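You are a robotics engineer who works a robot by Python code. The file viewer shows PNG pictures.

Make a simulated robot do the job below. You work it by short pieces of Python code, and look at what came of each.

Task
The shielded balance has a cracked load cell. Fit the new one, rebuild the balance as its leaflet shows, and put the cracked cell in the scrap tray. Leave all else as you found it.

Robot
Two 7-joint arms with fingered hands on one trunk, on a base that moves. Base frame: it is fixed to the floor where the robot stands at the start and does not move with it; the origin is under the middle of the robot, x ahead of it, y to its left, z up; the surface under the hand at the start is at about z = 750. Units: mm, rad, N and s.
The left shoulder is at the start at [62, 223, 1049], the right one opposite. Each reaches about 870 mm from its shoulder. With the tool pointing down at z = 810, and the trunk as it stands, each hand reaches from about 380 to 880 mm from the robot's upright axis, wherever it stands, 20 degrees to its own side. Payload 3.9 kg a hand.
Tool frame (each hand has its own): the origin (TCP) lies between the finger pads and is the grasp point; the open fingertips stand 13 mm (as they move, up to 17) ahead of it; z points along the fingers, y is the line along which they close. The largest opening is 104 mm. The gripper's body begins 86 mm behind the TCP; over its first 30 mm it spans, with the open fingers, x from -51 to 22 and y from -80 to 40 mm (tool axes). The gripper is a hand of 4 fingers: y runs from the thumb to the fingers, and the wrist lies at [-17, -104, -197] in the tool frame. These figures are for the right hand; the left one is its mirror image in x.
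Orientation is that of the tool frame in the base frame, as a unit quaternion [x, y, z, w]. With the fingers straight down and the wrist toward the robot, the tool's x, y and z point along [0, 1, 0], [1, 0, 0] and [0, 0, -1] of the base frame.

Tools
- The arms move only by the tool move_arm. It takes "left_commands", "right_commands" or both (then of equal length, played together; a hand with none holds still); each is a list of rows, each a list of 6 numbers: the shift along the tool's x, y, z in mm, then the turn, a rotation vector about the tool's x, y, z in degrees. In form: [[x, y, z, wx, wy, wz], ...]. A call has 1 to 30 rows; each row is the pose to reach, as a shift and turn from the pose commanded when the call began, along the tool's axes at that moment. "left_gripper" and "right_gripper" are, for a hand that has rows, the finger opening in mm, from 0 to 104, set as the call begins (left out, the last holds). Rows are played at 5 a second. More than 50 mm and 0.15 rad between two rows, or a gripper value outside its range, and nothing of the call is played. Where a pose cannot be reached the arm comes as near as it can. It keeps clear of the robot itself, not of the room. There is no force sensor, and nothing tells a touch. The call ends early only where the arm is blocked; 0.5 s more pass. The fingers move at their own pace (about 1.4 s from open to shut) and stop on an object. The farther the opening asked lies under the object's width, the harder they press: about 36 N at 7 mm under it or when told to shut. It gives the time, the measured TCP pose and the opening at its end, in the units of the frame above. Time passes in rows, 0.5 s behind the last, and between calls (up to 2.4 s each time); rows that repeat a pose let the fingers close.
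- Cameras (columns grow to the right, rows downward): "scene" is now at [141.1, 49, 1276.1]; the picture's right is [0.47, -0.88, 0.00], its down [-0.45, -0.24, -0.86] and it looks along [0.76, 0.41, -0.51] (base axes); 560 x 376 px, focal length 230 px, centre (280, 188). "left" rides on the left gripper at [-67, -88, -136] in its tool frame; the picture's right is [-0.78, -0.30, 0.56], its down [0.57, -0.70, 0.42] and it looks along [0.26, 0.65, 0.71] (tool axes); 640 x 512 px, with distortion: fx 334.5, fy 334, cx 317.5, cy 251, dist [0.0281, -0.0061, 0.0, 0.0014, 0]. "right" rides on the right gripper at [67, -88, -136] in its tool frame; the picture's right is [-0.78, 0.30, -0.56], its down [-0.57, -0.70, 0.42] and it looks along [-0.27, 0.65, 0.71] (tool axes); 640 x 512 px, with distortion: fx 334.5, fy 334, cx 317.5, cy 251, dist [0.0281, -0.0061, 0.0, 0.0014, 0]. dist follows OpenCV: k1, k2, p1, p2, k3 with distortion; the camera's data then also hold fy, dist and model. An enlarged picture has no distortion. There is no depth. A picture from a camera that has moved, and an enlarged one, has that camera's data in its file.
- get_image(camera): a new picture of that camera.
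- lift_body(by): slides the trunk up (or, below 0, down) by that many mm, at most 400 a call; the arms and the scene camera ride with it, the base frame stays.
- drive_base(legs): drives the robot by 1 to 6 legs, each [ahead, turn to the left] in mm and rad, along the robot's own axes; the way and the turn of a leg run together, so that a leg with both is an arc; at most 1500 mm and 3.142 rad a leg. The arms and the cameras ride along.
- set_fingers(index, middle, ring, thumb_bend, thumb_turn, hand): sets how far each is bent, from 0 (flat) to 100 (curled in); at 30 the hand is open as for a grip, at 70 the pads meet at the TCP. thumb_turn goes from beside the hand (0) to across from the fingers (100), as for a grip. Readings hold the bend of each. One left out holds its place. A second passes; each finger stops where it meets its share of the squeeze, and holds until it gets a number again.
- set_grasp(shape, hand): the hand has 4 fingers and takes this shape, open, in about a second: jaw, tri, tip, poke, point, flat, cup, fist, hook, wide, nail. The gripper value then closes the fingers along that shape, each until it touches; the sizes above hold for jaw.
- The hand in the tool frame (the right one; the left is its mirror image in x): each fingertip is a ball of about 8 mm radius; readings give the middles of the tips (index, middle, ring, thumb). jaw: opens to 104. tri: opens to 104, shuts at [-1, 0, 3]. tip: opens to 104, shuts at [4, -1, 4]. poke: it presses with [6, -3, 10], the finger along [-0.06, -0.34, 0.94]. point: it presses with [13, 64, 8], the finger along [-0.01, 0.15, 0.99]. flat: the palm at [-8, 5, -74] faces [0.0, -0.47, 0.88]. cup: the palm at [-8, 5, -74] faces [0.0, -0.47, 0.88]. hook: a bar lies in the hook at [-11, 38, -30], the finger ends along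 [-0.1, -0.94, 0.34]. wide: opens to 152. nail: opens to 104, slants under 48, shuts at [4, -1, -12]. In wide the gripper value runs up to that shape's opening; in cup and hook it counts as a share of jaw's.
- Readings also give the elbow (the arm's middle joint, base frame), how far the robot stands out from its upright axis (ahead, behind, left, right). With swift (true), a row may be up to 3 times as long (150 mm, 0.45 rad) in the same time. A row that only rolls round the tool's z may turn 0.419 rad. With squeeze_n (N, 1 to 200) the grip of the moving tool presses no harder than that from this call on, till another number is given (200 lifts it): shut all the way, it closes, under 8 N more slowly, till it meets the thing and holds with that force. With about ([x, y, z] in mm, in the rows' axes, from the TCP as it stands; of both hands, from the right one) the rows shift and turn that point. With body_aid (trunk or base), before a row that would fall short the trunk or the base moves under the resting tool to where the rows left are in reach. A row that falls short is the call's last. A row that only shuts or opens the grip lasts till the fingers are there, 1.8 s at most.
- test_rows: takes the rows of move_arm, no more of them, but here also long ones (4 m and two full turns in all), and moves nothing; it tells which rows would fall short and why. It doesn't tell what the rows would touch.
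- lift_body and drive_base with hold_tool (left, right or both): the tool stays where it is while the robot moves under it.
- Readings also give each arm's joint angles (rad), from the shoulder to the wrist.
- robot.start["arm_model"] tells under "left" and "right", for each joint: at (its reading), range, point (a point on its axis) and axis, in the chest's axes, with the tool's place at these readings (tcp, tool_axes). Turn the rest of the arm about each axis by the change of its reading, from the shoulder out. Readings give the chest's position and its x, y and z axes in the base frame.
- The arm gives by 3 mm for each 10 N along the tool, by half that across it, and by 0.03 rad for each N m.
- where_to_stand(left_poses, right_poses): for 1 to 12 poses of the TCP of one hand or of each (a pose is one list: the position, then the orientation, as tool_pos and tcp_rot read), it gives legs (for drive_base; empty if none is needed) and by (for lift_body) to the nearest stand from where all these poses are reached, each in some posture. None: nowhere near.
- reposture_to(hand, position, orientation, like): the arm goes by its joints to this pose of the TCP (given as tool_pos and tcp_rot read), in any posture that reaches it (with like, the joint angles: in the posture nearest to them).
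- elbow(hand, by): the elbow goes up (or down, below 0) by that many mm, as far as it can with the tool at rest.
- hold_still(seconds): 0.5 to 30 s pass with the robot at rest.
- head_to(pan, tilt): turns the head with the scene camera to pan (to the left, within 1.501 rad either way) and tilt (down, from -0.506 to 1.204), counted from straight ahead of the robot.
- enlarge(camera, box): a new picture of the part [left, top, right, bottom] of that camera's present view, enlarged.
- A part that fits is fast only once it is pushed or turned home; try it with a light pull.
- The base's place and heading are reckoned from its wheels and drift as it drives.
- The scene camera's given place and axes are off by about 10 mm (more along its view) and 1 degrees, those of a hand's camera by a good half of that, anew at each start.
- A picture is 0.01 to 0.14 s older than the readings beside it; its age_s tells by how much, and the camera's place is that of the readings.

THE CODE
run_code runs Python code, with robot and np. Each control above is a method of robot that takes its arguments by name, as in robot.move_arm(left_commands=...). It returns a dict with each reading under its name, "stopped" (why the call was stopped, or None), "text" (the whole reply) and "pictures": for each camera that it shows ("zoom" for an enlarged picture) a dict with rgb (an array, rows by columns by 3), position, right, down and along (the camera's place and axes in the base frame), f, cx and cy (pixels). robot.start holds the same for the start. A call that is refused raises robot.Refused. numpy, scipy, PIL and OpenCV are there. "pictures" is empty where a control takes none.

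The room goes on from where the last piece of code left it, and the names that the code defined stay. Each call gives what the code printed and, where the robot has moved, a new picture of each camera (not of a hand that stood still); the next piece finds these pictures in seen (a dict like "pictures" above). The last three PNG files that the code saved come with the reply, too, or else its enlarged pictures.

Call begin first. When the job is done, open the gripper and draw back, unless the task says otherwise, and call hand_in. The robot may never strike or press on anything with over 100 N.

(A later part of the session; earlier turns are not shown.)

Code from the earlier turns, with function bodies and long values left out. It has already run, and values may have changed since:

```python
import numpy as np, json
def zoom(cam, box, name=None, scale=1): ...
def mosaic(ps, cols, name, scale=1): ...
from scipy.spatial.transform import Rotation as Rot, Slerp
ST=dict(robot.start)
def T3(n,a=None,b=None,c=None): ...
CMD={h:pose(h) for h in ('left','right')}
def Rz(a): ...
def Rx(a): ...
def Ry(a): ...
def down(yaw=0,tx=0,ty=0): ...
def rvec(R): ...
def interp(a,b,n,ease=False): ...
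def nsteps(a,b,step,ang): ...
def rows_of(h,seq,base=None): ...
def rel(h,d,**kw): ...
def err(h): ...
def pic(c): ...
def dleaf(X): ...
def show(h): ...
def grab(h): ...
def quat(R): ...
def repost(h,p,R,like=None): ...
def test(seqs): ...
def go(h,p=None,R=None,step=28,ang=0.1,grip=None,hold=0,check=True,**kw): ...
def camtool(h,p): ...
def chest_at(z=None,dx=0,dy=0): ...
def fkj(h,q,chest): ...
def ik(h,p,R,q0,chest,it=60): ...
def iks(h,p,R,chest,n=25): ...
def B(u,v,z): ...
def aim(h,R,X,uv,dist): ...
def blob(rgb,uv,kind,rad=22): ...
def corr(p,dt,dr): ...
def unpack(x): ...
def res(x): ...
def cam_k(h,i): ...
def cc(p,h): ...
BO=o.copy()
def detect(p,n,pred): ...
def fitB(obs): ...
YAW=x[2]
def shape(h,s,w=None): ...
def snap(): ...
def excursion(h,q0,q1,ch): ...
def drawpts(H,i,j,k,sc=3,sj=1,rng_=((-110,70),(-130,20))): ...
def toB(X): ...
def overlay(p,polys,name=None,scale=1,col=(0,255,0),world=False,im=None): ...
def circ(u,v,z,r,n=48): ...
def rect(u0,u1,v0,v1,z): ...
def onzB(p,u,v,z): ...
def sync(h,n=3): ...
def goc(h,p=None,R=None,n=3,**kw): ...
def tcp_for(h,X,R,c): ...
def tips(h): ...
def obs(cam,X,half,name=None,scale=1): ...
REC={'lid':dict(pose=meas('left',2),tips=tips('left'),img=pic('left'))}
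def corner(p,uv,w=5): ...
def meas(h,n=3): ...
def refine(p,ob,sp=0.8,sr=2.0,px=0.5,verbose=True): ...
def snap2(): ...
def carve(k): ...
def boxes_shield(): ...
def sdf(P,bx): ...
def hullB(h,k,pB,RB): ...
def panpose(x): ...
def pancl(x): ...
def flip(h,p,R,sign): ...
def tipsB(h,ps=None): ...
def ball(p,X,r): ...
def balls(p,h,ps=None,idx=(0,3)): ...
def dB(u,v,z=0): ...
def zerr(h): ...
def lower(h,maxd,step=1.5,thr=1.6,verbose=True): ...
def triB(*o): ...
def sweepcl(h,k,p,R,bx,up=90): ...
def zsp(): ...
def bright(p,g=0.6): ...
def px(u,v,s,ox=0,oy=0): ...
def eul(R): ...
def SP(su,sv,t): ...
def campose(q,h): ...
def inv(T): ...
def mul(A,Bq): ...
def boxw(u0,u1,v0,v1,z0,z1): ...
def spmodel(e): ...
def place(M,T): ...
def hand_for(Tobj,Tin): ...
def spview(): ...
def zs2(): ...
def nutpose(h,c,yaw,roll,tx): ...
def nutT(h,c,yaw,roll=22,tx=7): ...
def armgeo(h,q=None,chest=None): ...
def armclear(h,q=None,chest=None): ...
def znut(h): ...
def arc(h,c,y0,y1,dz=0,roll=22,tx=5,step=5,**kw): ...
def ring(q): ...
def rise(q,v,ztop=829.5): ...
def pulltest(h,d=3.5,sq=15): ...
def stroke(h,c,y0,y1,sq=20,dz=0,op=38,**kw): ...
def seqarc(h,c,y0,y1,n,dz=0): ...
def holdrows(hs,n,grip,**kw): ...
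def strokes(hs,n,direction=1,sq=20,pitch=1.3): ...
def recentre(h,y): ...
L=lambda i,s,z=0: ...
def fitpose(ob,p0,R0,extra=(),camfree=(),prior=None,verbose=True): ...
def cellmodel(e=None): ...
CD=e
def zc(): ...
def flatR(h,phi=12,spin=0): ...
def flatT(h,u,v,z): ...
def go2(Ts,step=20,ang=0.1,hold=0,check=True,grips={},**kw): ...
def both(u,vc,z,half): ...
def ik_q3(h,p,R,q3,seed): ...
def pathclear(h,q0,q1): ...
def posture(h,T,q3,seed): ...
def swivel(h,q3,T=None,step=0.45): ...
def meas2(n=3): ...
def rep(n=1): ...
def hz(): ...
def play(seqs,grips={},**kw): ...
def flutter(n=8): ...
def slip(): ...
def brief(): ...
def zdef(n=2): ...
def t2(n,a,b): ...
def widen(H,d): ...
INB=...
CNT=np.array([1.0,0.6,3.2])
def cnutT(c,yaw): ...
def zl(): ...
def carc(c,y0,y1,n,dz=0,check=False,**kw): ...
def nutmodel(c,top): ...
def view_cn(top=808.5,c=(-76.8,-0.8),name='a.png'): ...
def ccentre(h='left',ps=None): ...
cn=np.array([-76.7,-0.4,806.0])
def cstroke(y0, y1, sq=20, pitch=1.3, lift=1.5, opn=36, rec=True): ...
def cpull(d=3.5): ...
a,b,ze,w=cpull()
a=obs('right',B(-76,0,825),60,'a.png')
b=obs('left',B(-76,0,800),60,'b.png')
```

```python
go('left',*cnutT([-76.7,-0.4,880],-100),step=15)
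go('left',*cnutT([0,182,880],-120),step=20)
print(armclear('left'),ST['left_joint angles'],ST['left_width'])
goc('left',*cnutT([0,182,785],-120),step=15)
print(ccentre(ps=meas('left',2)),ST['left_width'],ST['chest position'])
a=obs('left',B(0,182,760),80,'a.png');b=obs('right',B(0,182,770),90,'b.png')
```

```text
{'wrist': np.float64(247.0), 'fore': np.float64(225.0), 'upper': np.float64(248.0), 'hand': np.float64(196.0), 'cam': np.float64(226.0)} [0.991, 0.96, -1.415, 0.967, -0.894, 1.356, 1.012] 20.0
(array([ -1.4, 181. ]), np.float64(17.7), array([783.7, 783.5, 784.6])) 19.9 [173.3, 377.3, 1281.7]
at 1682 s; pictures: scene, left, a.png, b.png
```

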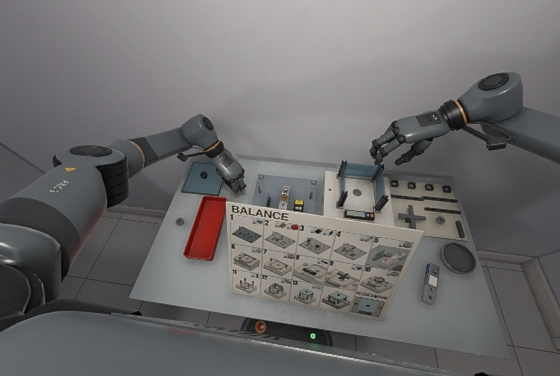

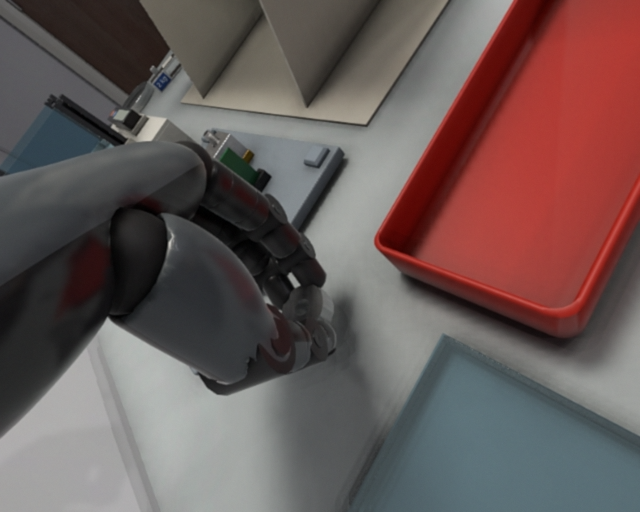

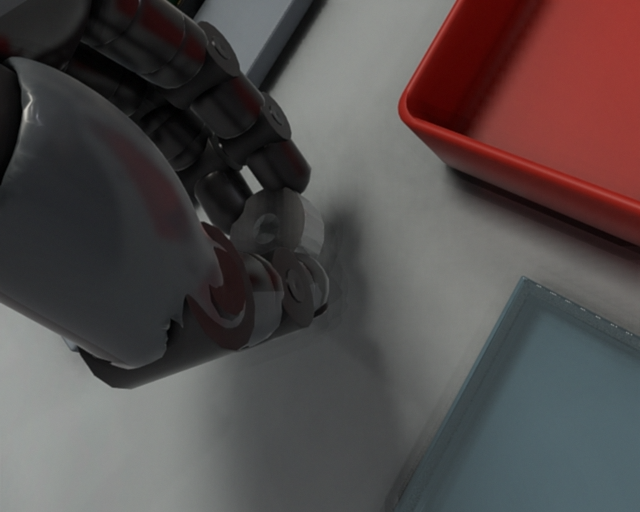

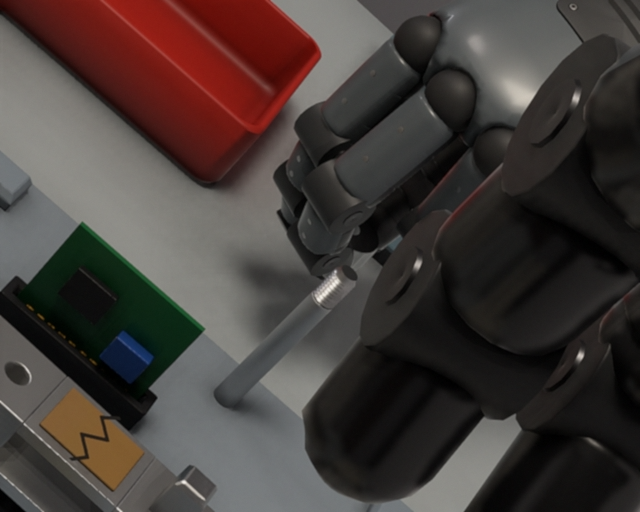

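```python
go('left',*cnutT([0,182,769],-120),step=4,check=False)
lower('left',12,step=1.2,thr=1.3)
print(ccentre(ps=meas('left',2)),ST['left_width'])
a=bright(obs('left',B(0,182,760),30));mosaic([a,bright(znut('left'))],2,'a.png')
```

```text
lower [(771.0, 1.1), (769.8, 0.1), (768.6, -0.4), (767.4, 0.6), (766.2, -0.1), (765.0, 0.9), (763.8, 1.8)] xy err [-1.44  0.92]
(array([ -1.2, 182.6]), np.float64(17.7), array([761.3, 761.1, 762.1])) 19.1
at 1688 s; pictures: scene, left, a.png
```

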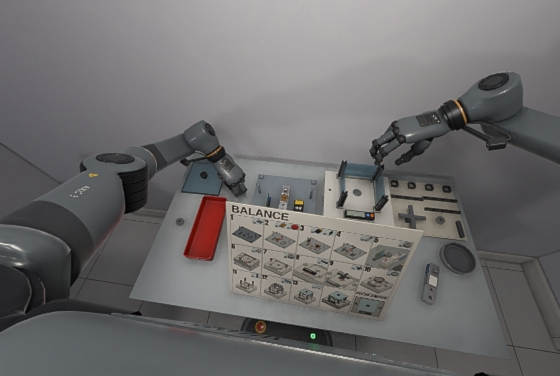

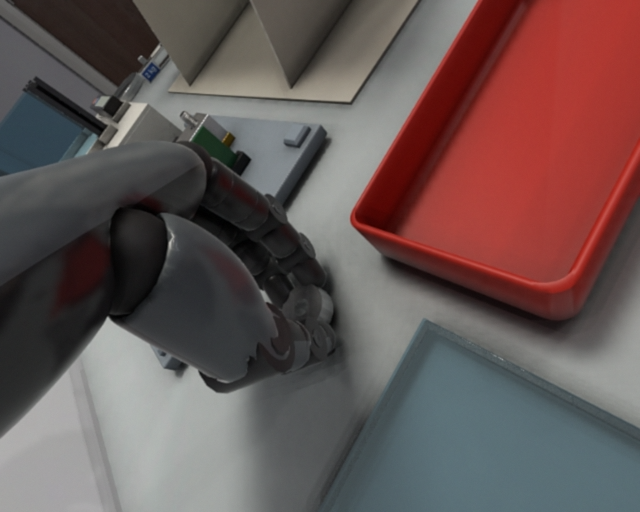

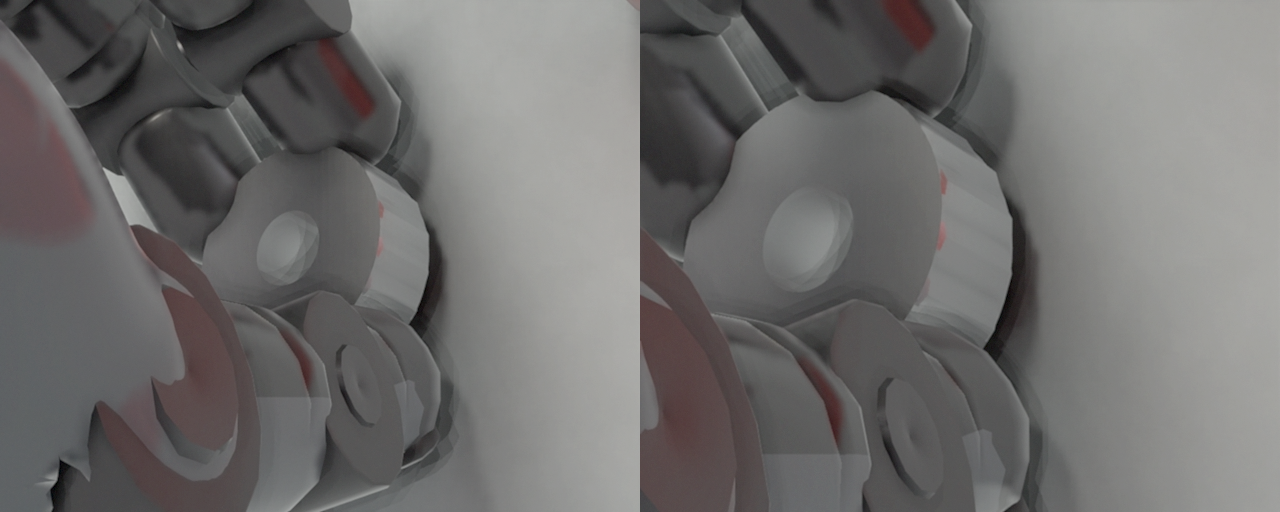

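```python
ps=meas('left',3);REC['cn_park']=dict(pose=ps,c=ccentre(ps=ps),z=znut('left'))
rel('left',(0,0,0.7),check=False)
go('left',grip=38,hold=5,check=False)
b=bright(znut('left'))
rel('left',(0,0,30),step=6,check=False)
c=bright(obs('left',B(0,182,758),30))
mosaic([bright(REC['cn_park']['z']),b,c],3,'a.png');print(REC['cn_park']['c'])
rel('left',(0,0,85),step=20)
# clearance of the back-block grip on the old cell
for u in (0,5,8):
  for z in (786,788):
    R=down(-90);p=np.array([u,0,z])-R@CNT
    H=hullB('left','tri38',p,R);print(u,z,sdf(H,INB).min(0).round(1),dleaf(H@Rz(YAW).T+BO).min().round())
```

```text
(array([ -1.2, 182.6]), np.float64(17.7), array([761.3, 761.1, 762.1]))
0 786 [13.8 15.  19.9  5.2 32.  26.2 14.2] 188.0
0 788 [13.8 15.8 20.9  5.5 32.4 26.2 16.2] 187.0
5 786 [18.2 19.2 23.7  8.5 32.  26.5 14.2] 192.0
5 788 [18.3 19.8 24.7  9.  32.4 26.5 16.2] 191.0
8 786 [20.9 21.8 25.8 11.1 32.  27.1 14.2] 195.0
8 788 [21.  22.3 26.7 11.5 32.4 27.1 16.2] 194.0
at 1694 s; pictures: scene, left, a.png
```

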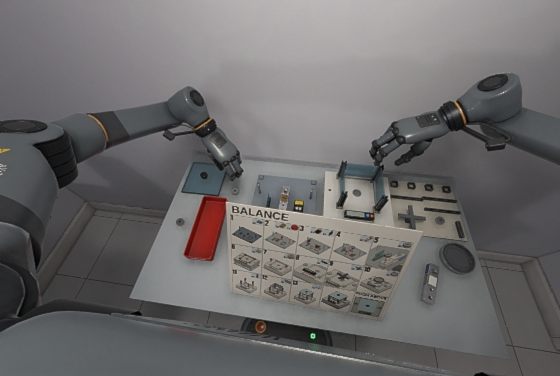

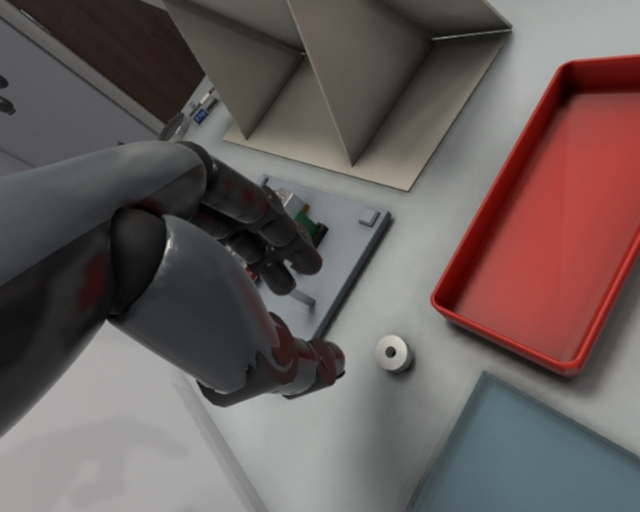

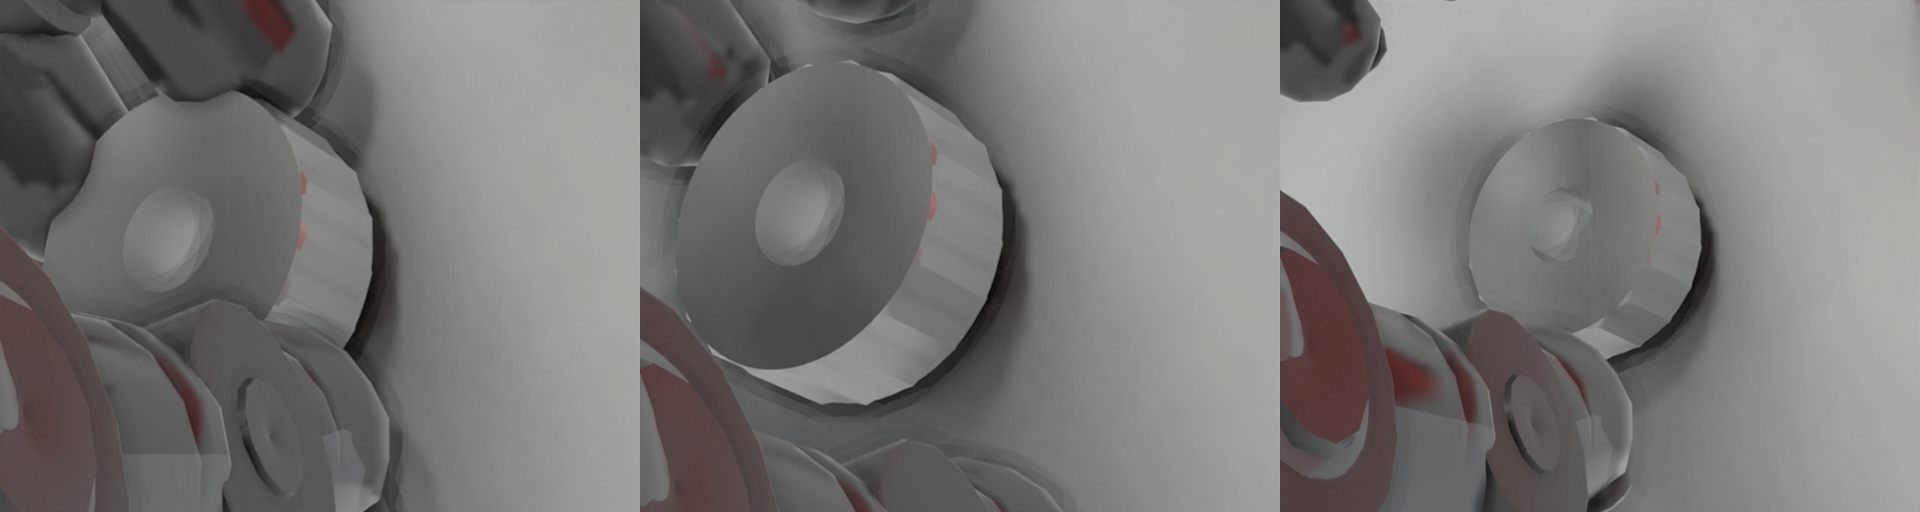

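```python
TC0=(np.array([-0.5,-0.5,794.5]),np.eye(3))
REC['cell_ref_r']=obs('right',B(-35,0,790),75);REC['cell_ref_rpose']=meas('right',2)
overlay(bright(REC['cell_ref_r']),place(cellmodel(),TC0),'a.png',scale=1.6)
go('left',*cnutT([4,-0.5,890],-90),step=20)
goc('left',*cnutT([4,-0.5,835],-90),step=15)
q=obs('left',B(-35,0,790),75);REC['cell_ref_l']=q
overlay(bright(q),place(cellmodel(),TC0),'b.png',scale=1.6);print(armclear('left'),ST['left_joint angles'])
```

```text
{'wrist': np.float64(157.0), 'fore': np.float64(124.0), 'upper': np.float64(192.0), 'hand': np.float64(163.0), 'cam': np.float64(94.0)} [0.974, 0.75, -1.456, 1.126, -0.97, 0.777, 1.693]
at 1700 s; pictures: scene, left, a.png, b.png
```

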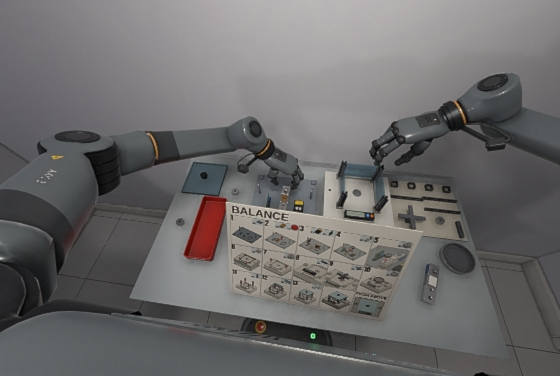

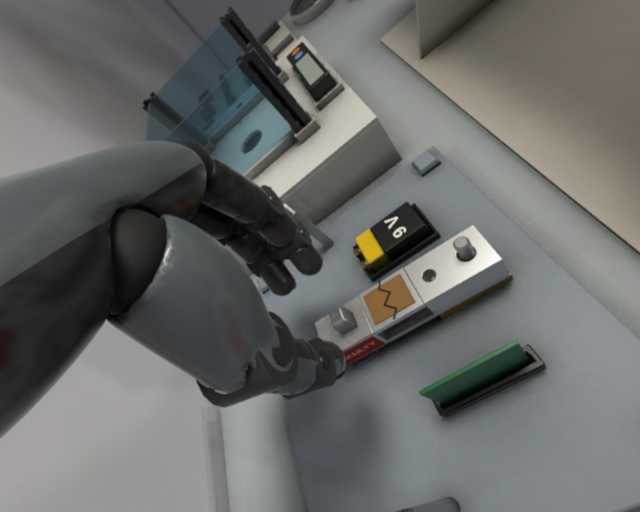

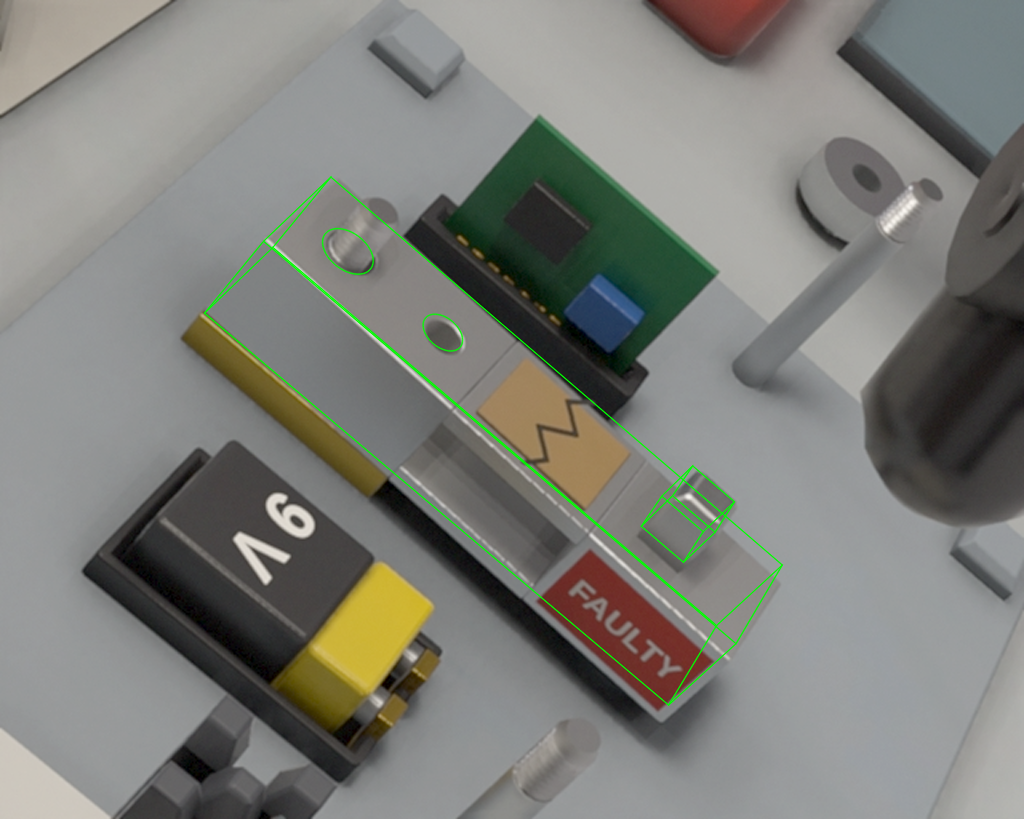

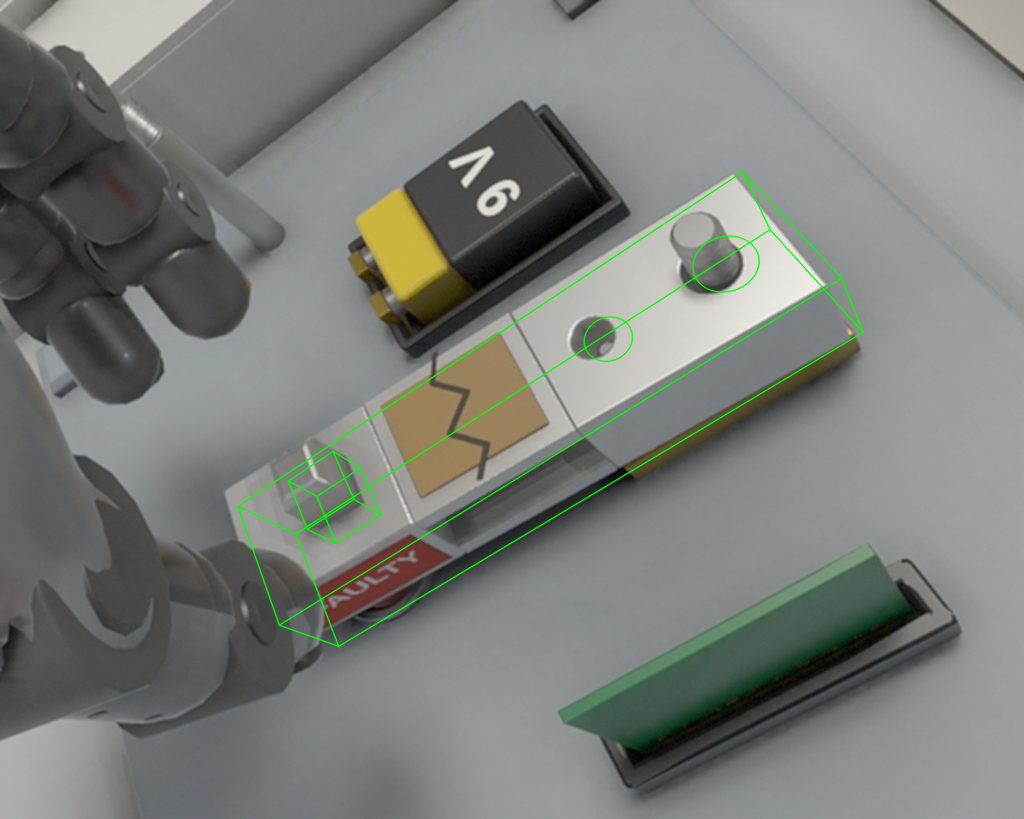

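```python
qr,ql=REC['cell_ref_r'],REC['cell_ref_l'];F,Bk,W,Hh=CD[4],CD[1],CD[0],CD[7]
ob=[(qr,(F,W,0),px(333,178,1.6)),(qr,(F,-W,0),px(270,241,1.6)),(qr,(Bk,-W,0),px(729,657,1.6)),(qr,(Bk,W,0),px(779,584,1.6)),(qr,(Bk,-W,-Hh),px(663,719,1.6)),(qr,(CD[5],0,0),px(443,333,1.6)),
 (ql,(F,-W,0),px(733,176,1.6)),(ql,(F,W,0),px(824,287,1.6)),(ql,(Bk,-W,0),px(225,492,1.6)),(ql,(CD[5],0,0),px(594,337,1.6)),(ql,(CD[6],0,0),px(710,264,1.6))]
p,R,_=fitpose(ob,B(0,0,794.5),Rz(YAW),camfree=[qr,ql])
print(toB(p),np.degrees(rvec(Rz(-YAW)@R)), toB(p+R@np.array([CD[6],0,0])))
OLD=(toB(p),Rz(-YAW)@R)
print(triB((qr,*px(379,212,1.6)),(ql,*px(696,232,1.6))))
```

```text
res [2.1 2.4 0.5 1.6 1.4 2.5 0.8 0.9 0.4 1.  1.9] extra [-0.63 -0.11  0.32  0.63  0.11 -0.32]
[  0.84  -4.07 794.62] [-0.83  0.27 -2.1 ] [-75.2   -1.27 794.96]
(array([-76.01,  -1.3 , 806.39]), [0.7, 0.7])
at 1700 s; pictures: none, as the robot has not moved
```

```python
g=np.array([5.0,-3.6,787.5])
R=down(-92);H=hullB('left','tri38',g-R@CNT,R);print(sdf(H,INB).min(0).round(1))
goc('left',*cnutT([g[0],g[1],812],-92),step=10,grip=38)
go('left',*cnutT(g,-92),step=4,check=False);sync('left',2);go('left',*cnutT(g,-92),check=False,hold=1)
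print(tipsB('left',meas('left',2)).round(1),zerr('left'))
a=obs('left',B(-25,0,790),70);b=obs('right',B(-25,0,790),70)
go('left',grip=5,hold=6,squeeze_n=12,check=False)
go('left',grip=4,hold=3,squeeze_n=28,check=False)
print(ST['left_width'],tipsB('left',meas('left',2)).round(1),zerr('left'))
c=obs('left',B(-25,0,790),70);d=obs('right',B(-25,0,790),70)
mosaic([bright(x) for x in (a,b,c,d)],2,'a.png')
```

```text
[21.2 22.1 27.1  6.5 35.6 22.6 15.7]
[[ -7.  -29.7 785.9]
 [ 13.8 -29.3 786.3]
 [ 32.6   3.5 844.1]
 [  4.2  24.7 786.4]] (array([-1.59,  0.21, -1.  ]), array([-0.74,  0.44, -1.01]))
15.8 [[ -4.9 -19.6 786.1]
 [ 13.  -19.6 785.9]
 [ 31.9   1.3 854.2]
 [  4.6  16.  787.6]] (array([-1.64,  0.01, -1.  ]), array([-0.73,  0.15, -0.78]))
at 1710 s; pictures: scene, left, a.png
```

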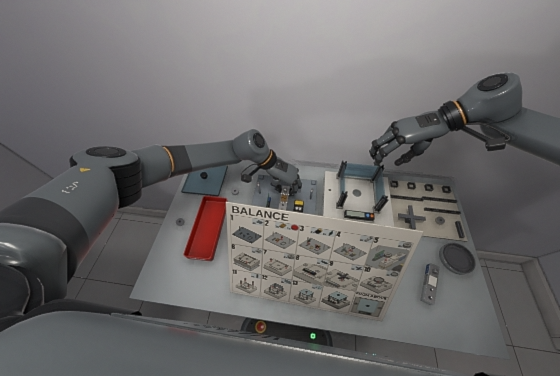

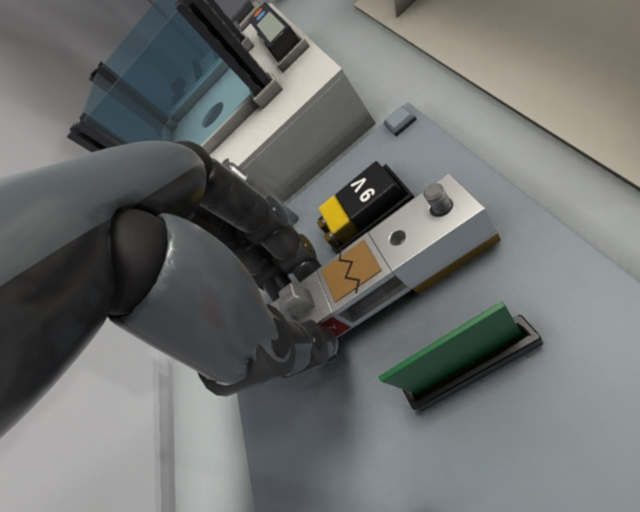

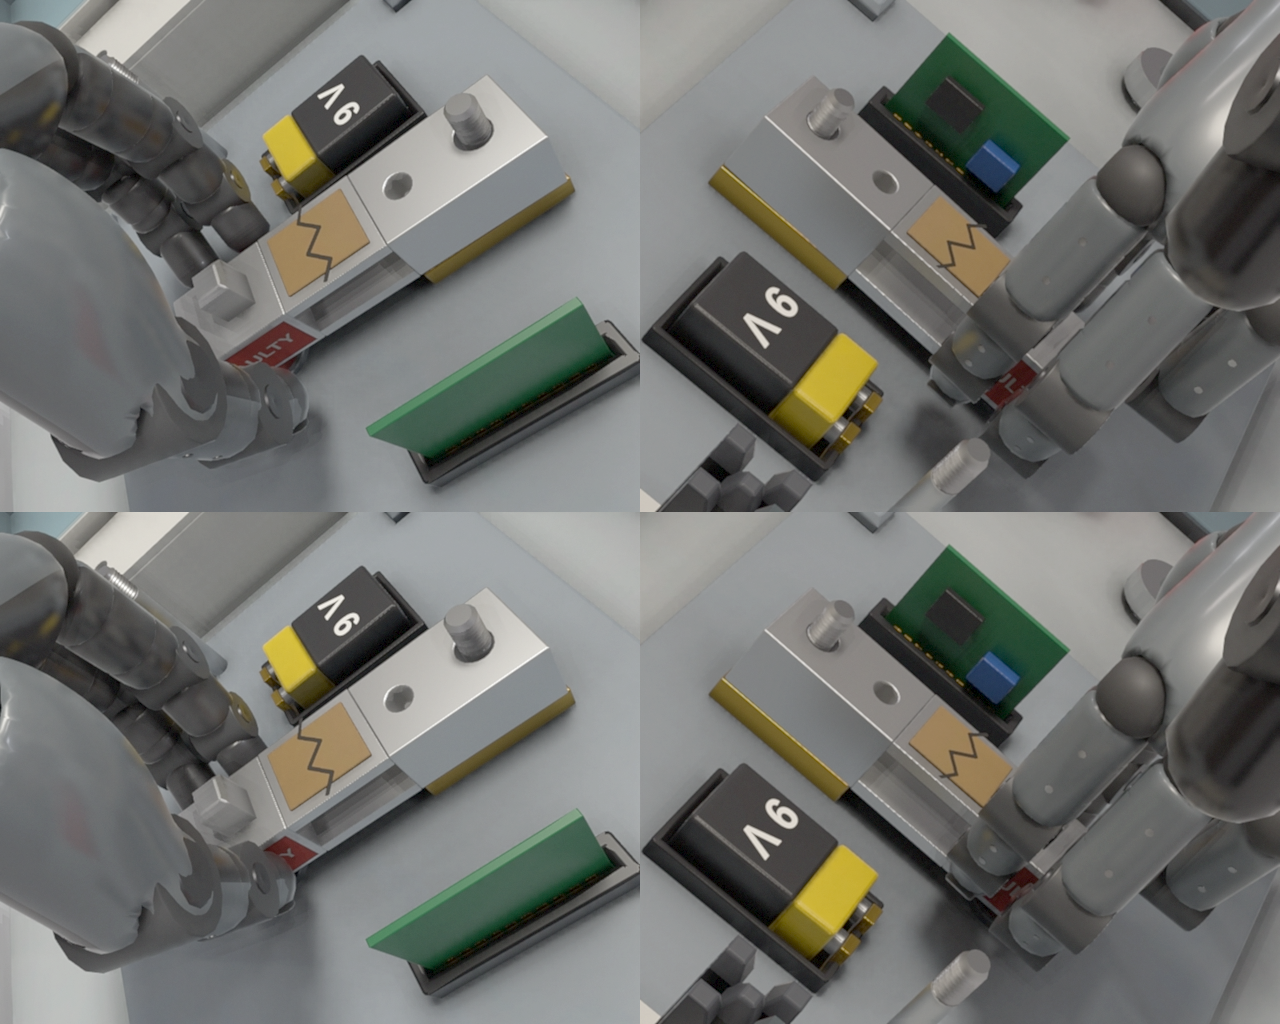

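```python
REC['old']=dict(pose=meas('left',2),img=c)
ims=[]
for k in range(3):
    rel('left',(0,0,3),step=1,check=False)
    e_=zerr('left');print(k,ST['left_width'],e_,err('left')[1])
    ims.append(bright(obs('right',B(-35,0,790),65)))
    if e_[1][2]<-3: break
mosaic(ims,3,'a.png')
```

```text
0 15.8 (array([-1.79, -0.39, -1.25]), array([-1.84, -0.77, -1.61])) [ 0.12 -0.22  0.12]
1 15.7 (array([-2.34,  0.16, -2.1 ]), array([-1.22,  0.83, -1.93])) [ 0.13 -0.34  0.12]
2 15.9 (array([-1.54,  1.46, -2.35]), array([-2.25,  0.93, -3.84])) [ 0.24 -0.33  0.24]
at 1713 s; pictures: scene, left, a.png
```

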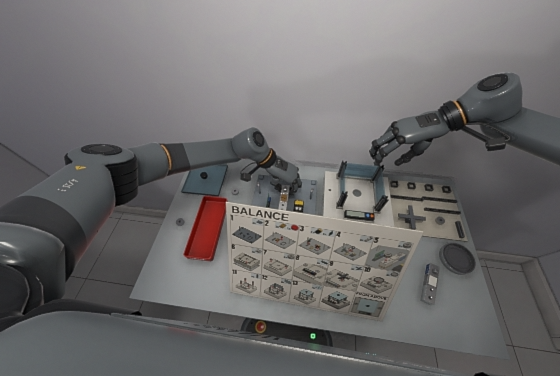

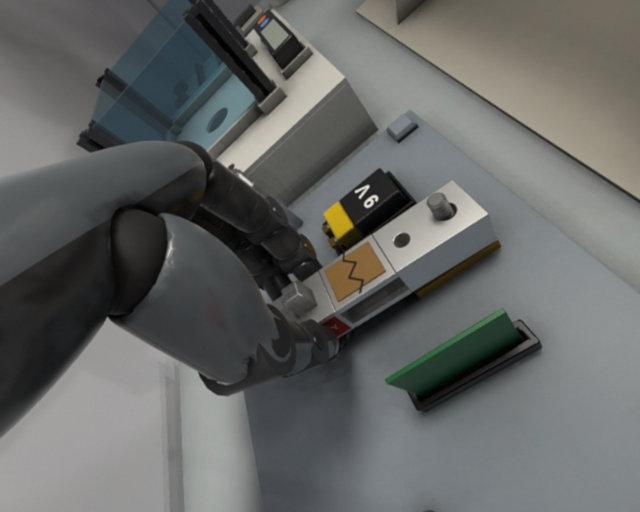

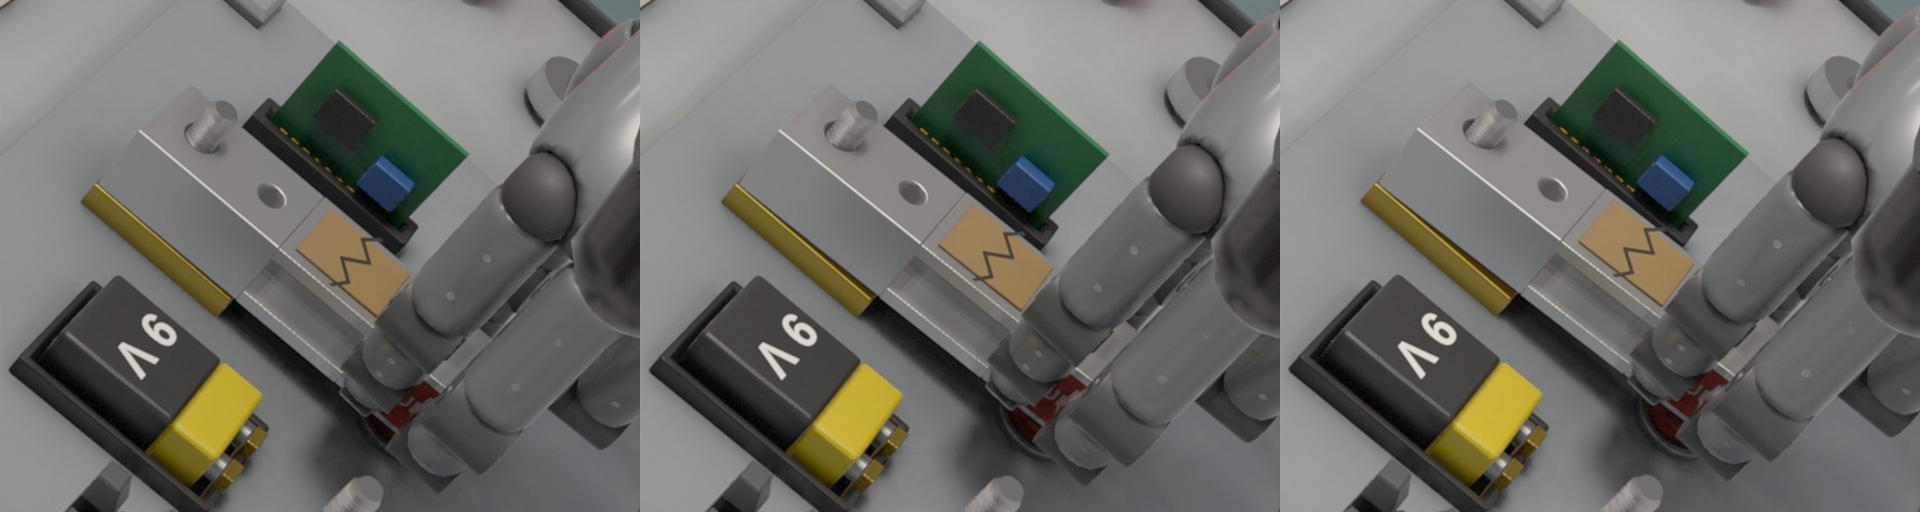

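```python
def rot_about(h,Xb,axisB,deg,n=3,d=(0,0,0),**kw):
    p,R=CMD[h];X=B(*Xb);seq=[]
    for i in range(1,n+1):
        Q=Rot.from_rotvec(Rz(YAW)@np.array(axisB,float)*np.radians(deg)*i/n).as_matrix()
        seq.append((X+Q@(p-X)+dB(*(np.array(d,float)*i/n)),Q@R))
    return play({h:seq},**kw)
rel('left',(0,0,-2),step=1,check=False)
ims=[]
for k in range(3):
    rot_about('left',(4.5,-2,792),(0,1,0),1.5,3)
    e_=zerr('left');print(k,ST['left_width'],e_,err('left')[1],np.array(tips('left')).round(1).tolist())
    ims.append(bright(obs('right',B(-35,0,790),65)))
mosaic(ims,3,'a.png')
```

```text
0 15.9 (array([-1.42,  0.39, -1.28]), array([-0.07,  0.28, -0.68])) [ 0.01 -0.24  0.01] [[-8.0, 17.0, 4.8], [10.4, 16.6, 4.1], [29.5, -5.5, -65.0], [-0.5, -19.2, 3.0]]
1 15.9 (array([-1.37, -0.28, -1.61]), array([-0.54, -0.48, -0.93])) [ 0.12 -0.24  0.01] [[-8.0, 17.0, 4.8], [10.4, 16.6, 4.1], [29.5, -5.5, -65.0], [-0.5, -19.2, 3.0]]
2 15.9 (array([-1.39,  0.1 , -1.53]), array([-0.98, -0.55, -1.56])) [-0.11 -0.48 -0.1 ] [[-8.0, 17.0, 4.8], [10.4, 16.6, 4.1], [29.5, -5.5, -65.0], [-0.5, -19.2, 3.0]]
at 1717 s; pictures: scene, left, a.png
```

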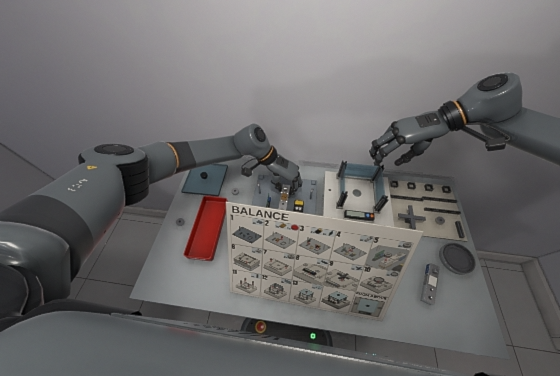

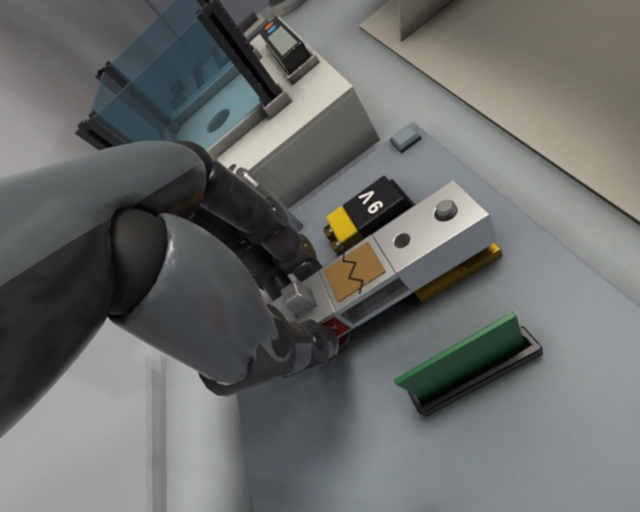

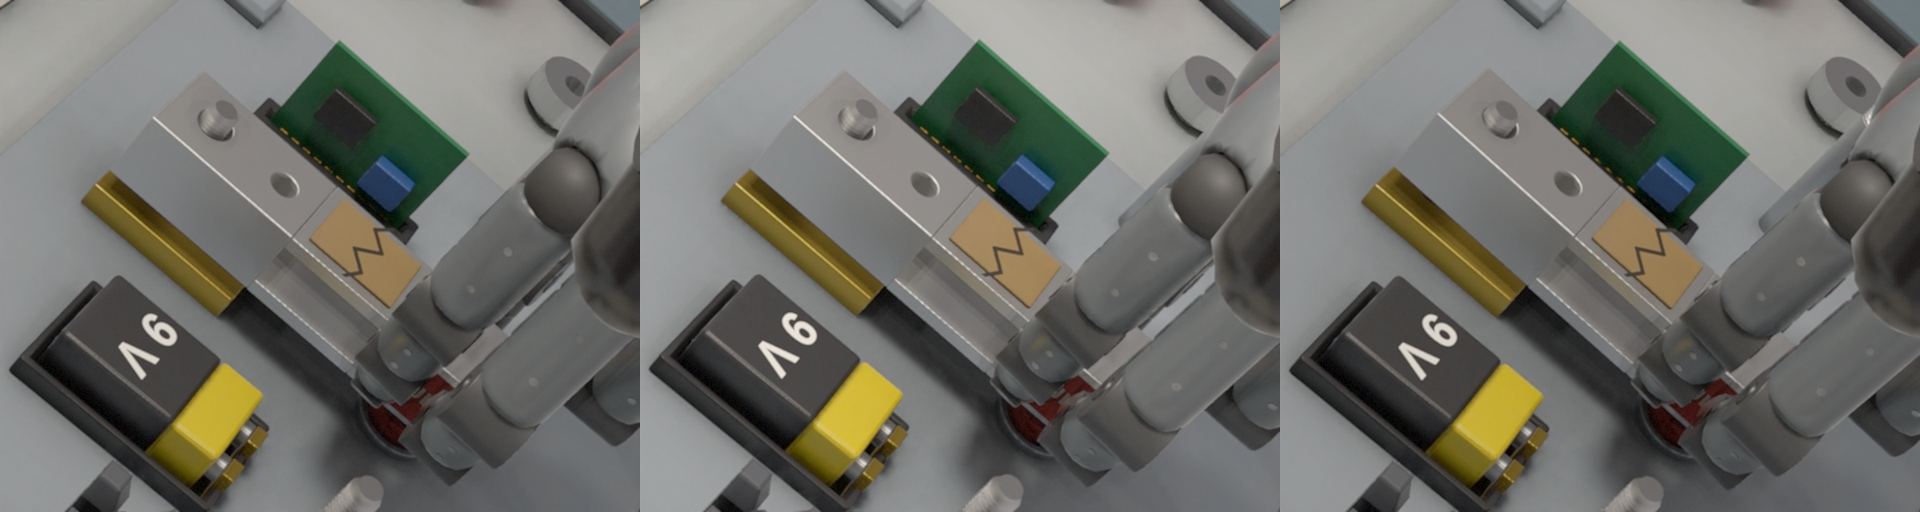

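```python
ims=[];ims2=[]
for k in range(3):
    rel('left',(0,0,2),step=1,check=False)
    e_=zerr('left');print(k,ST['left_width'],e_,err('left')[1])
    ims.append(bright(obs('right',B(-35,0,790),65)));ims2.append(bright(cc(zoom('left',[270,160,520,360]),'left')))
    if e_[1][2]<-3: break
mosaic(ims+ims2,3,'a.png')
```

```text
0 15.9 (array([-1.59,  0.5 , -0.43]), array([-0.69, -0.44, -0.6 ])) [ 0.01 -0.48  0.01]
1 15.9 (array([-0.59, -0.35, -1.03]), array([-0.26, -0.11, -1.06])) [-0.11 -0.48  0.01]
2 15.9 (array([-1.74, -0.4 , -0.63]), array([-1.31, -0.4 , -1.53])) [-0.11 -0.48  0.01]
at 1719 s; pictures: scene, left, a.png
```

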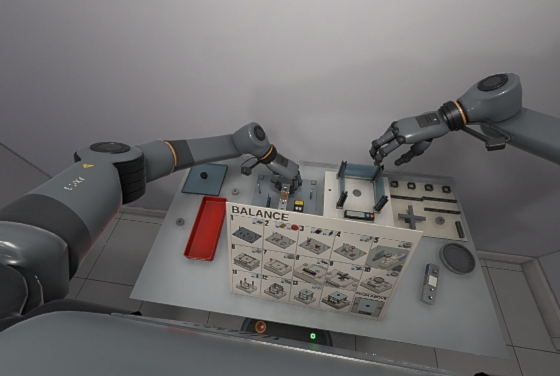

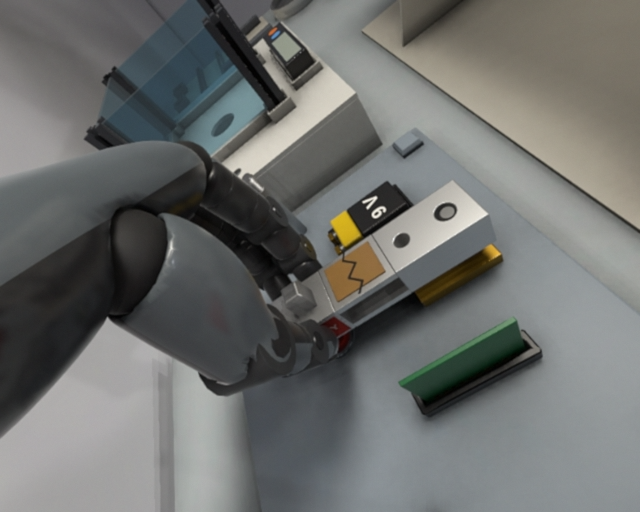

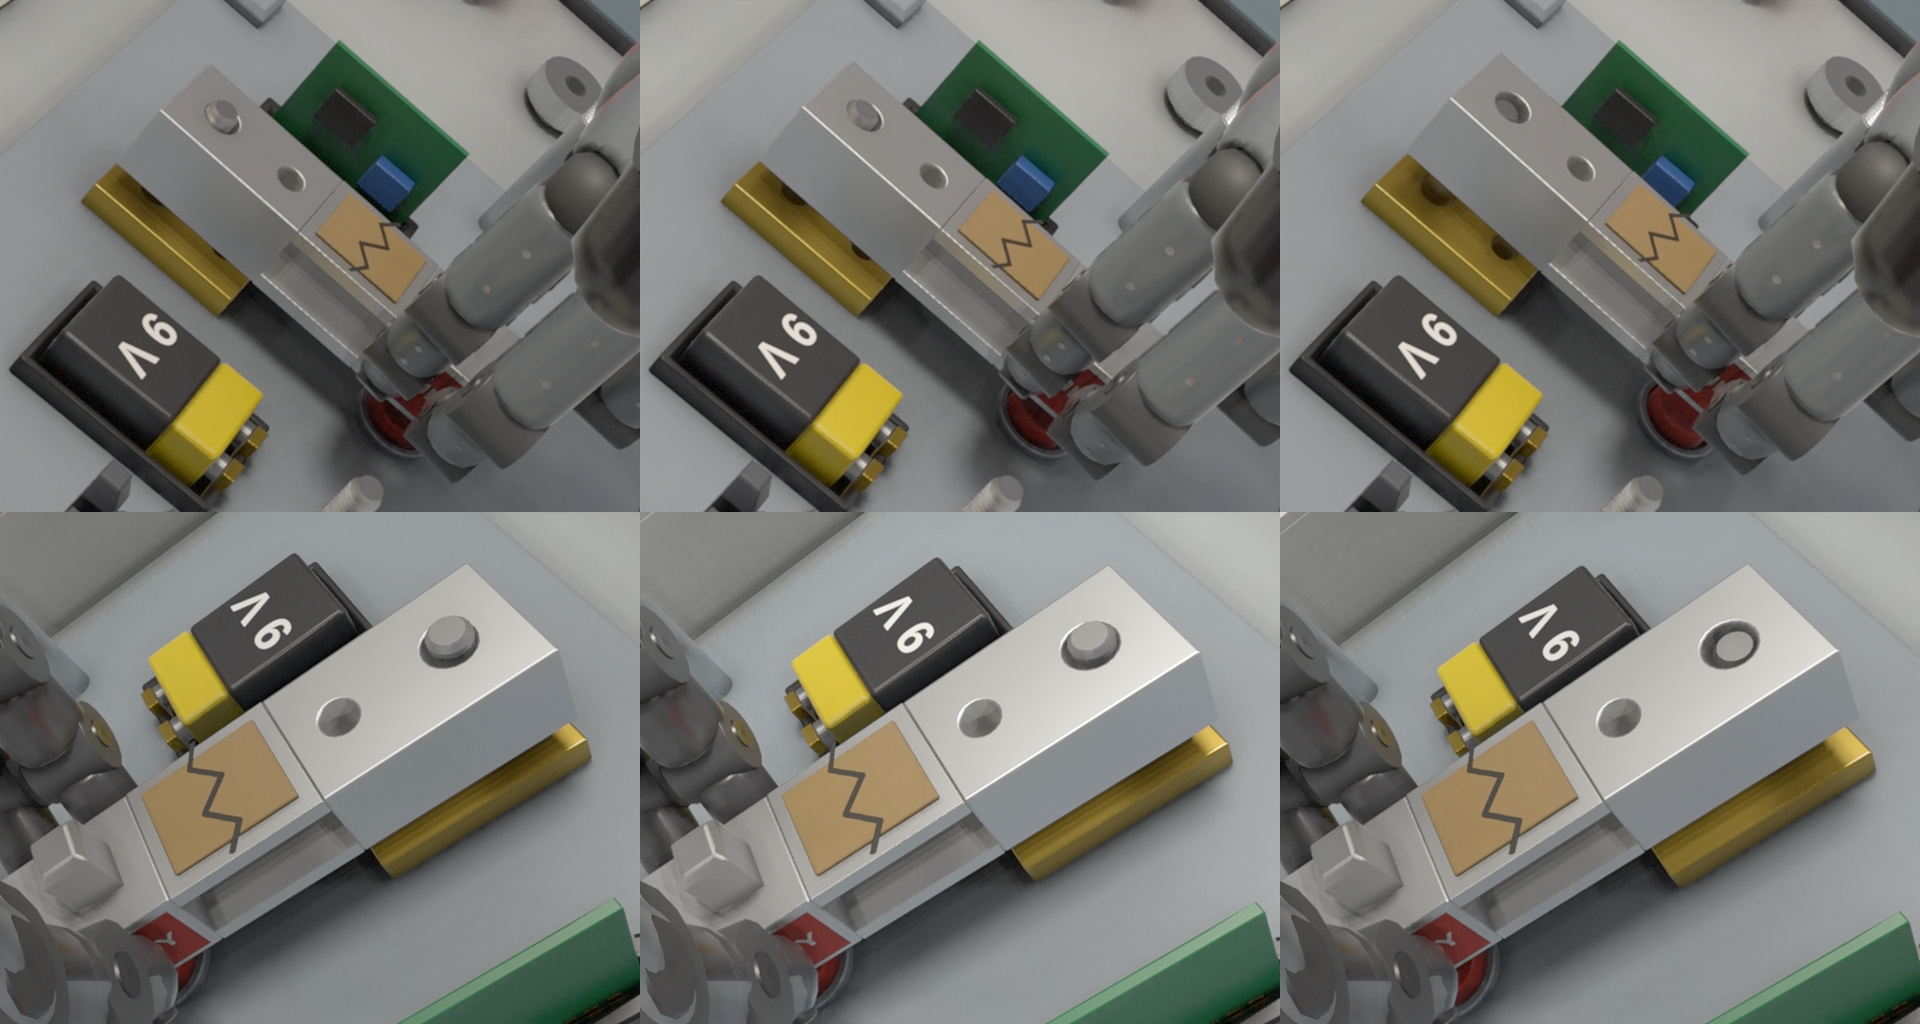

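```python
ims=[];ims2=[]
for k in range(5):
    rel('left',(0,0,6),step=1.5,check=False)
    e_=zerr('left');print(k,ST['left_width'],e_,err('left')[1])
    if k%2==0: ims.append(bright(obs('right',B(-35,0,800),65)));ims2.append(bright(cc(zoom('left',[270,160,520,360]),'left')))
    if e_[1][2]<-3: break
mosaic(ims+ims2,3,'a.png')
```

```text
0 15.9 (array([-1.74,  0.85, -0.93]), array([-0.52,  0.78, -1.97])) [ 0.01 -0.48  0.01]
1 15.9 (array([-1.74,  0.1 , -2.88]), array([-0.66, -0.52, -2.8 ])) [-0.11 -0.48 -0.1 ]
2 15.9 (array([-0.99, -0.4 , -1.88]), array([-0.28, -0.52, -2.18])) [-0.11 -0.48  0.01]
3 15.9 (array([-0.84, -0.2 , -0.98]), array([-0.77, -1.68, -1.17])) [-0.11 -0.48  0.01]
4 15.9 (array([-0.04,  1.25, -0.98]), array([-0.62, -0.24, -1.35])) [-0.24 -0.14  0.02]
at 1725 s; pictures: scene, left, a.png
```

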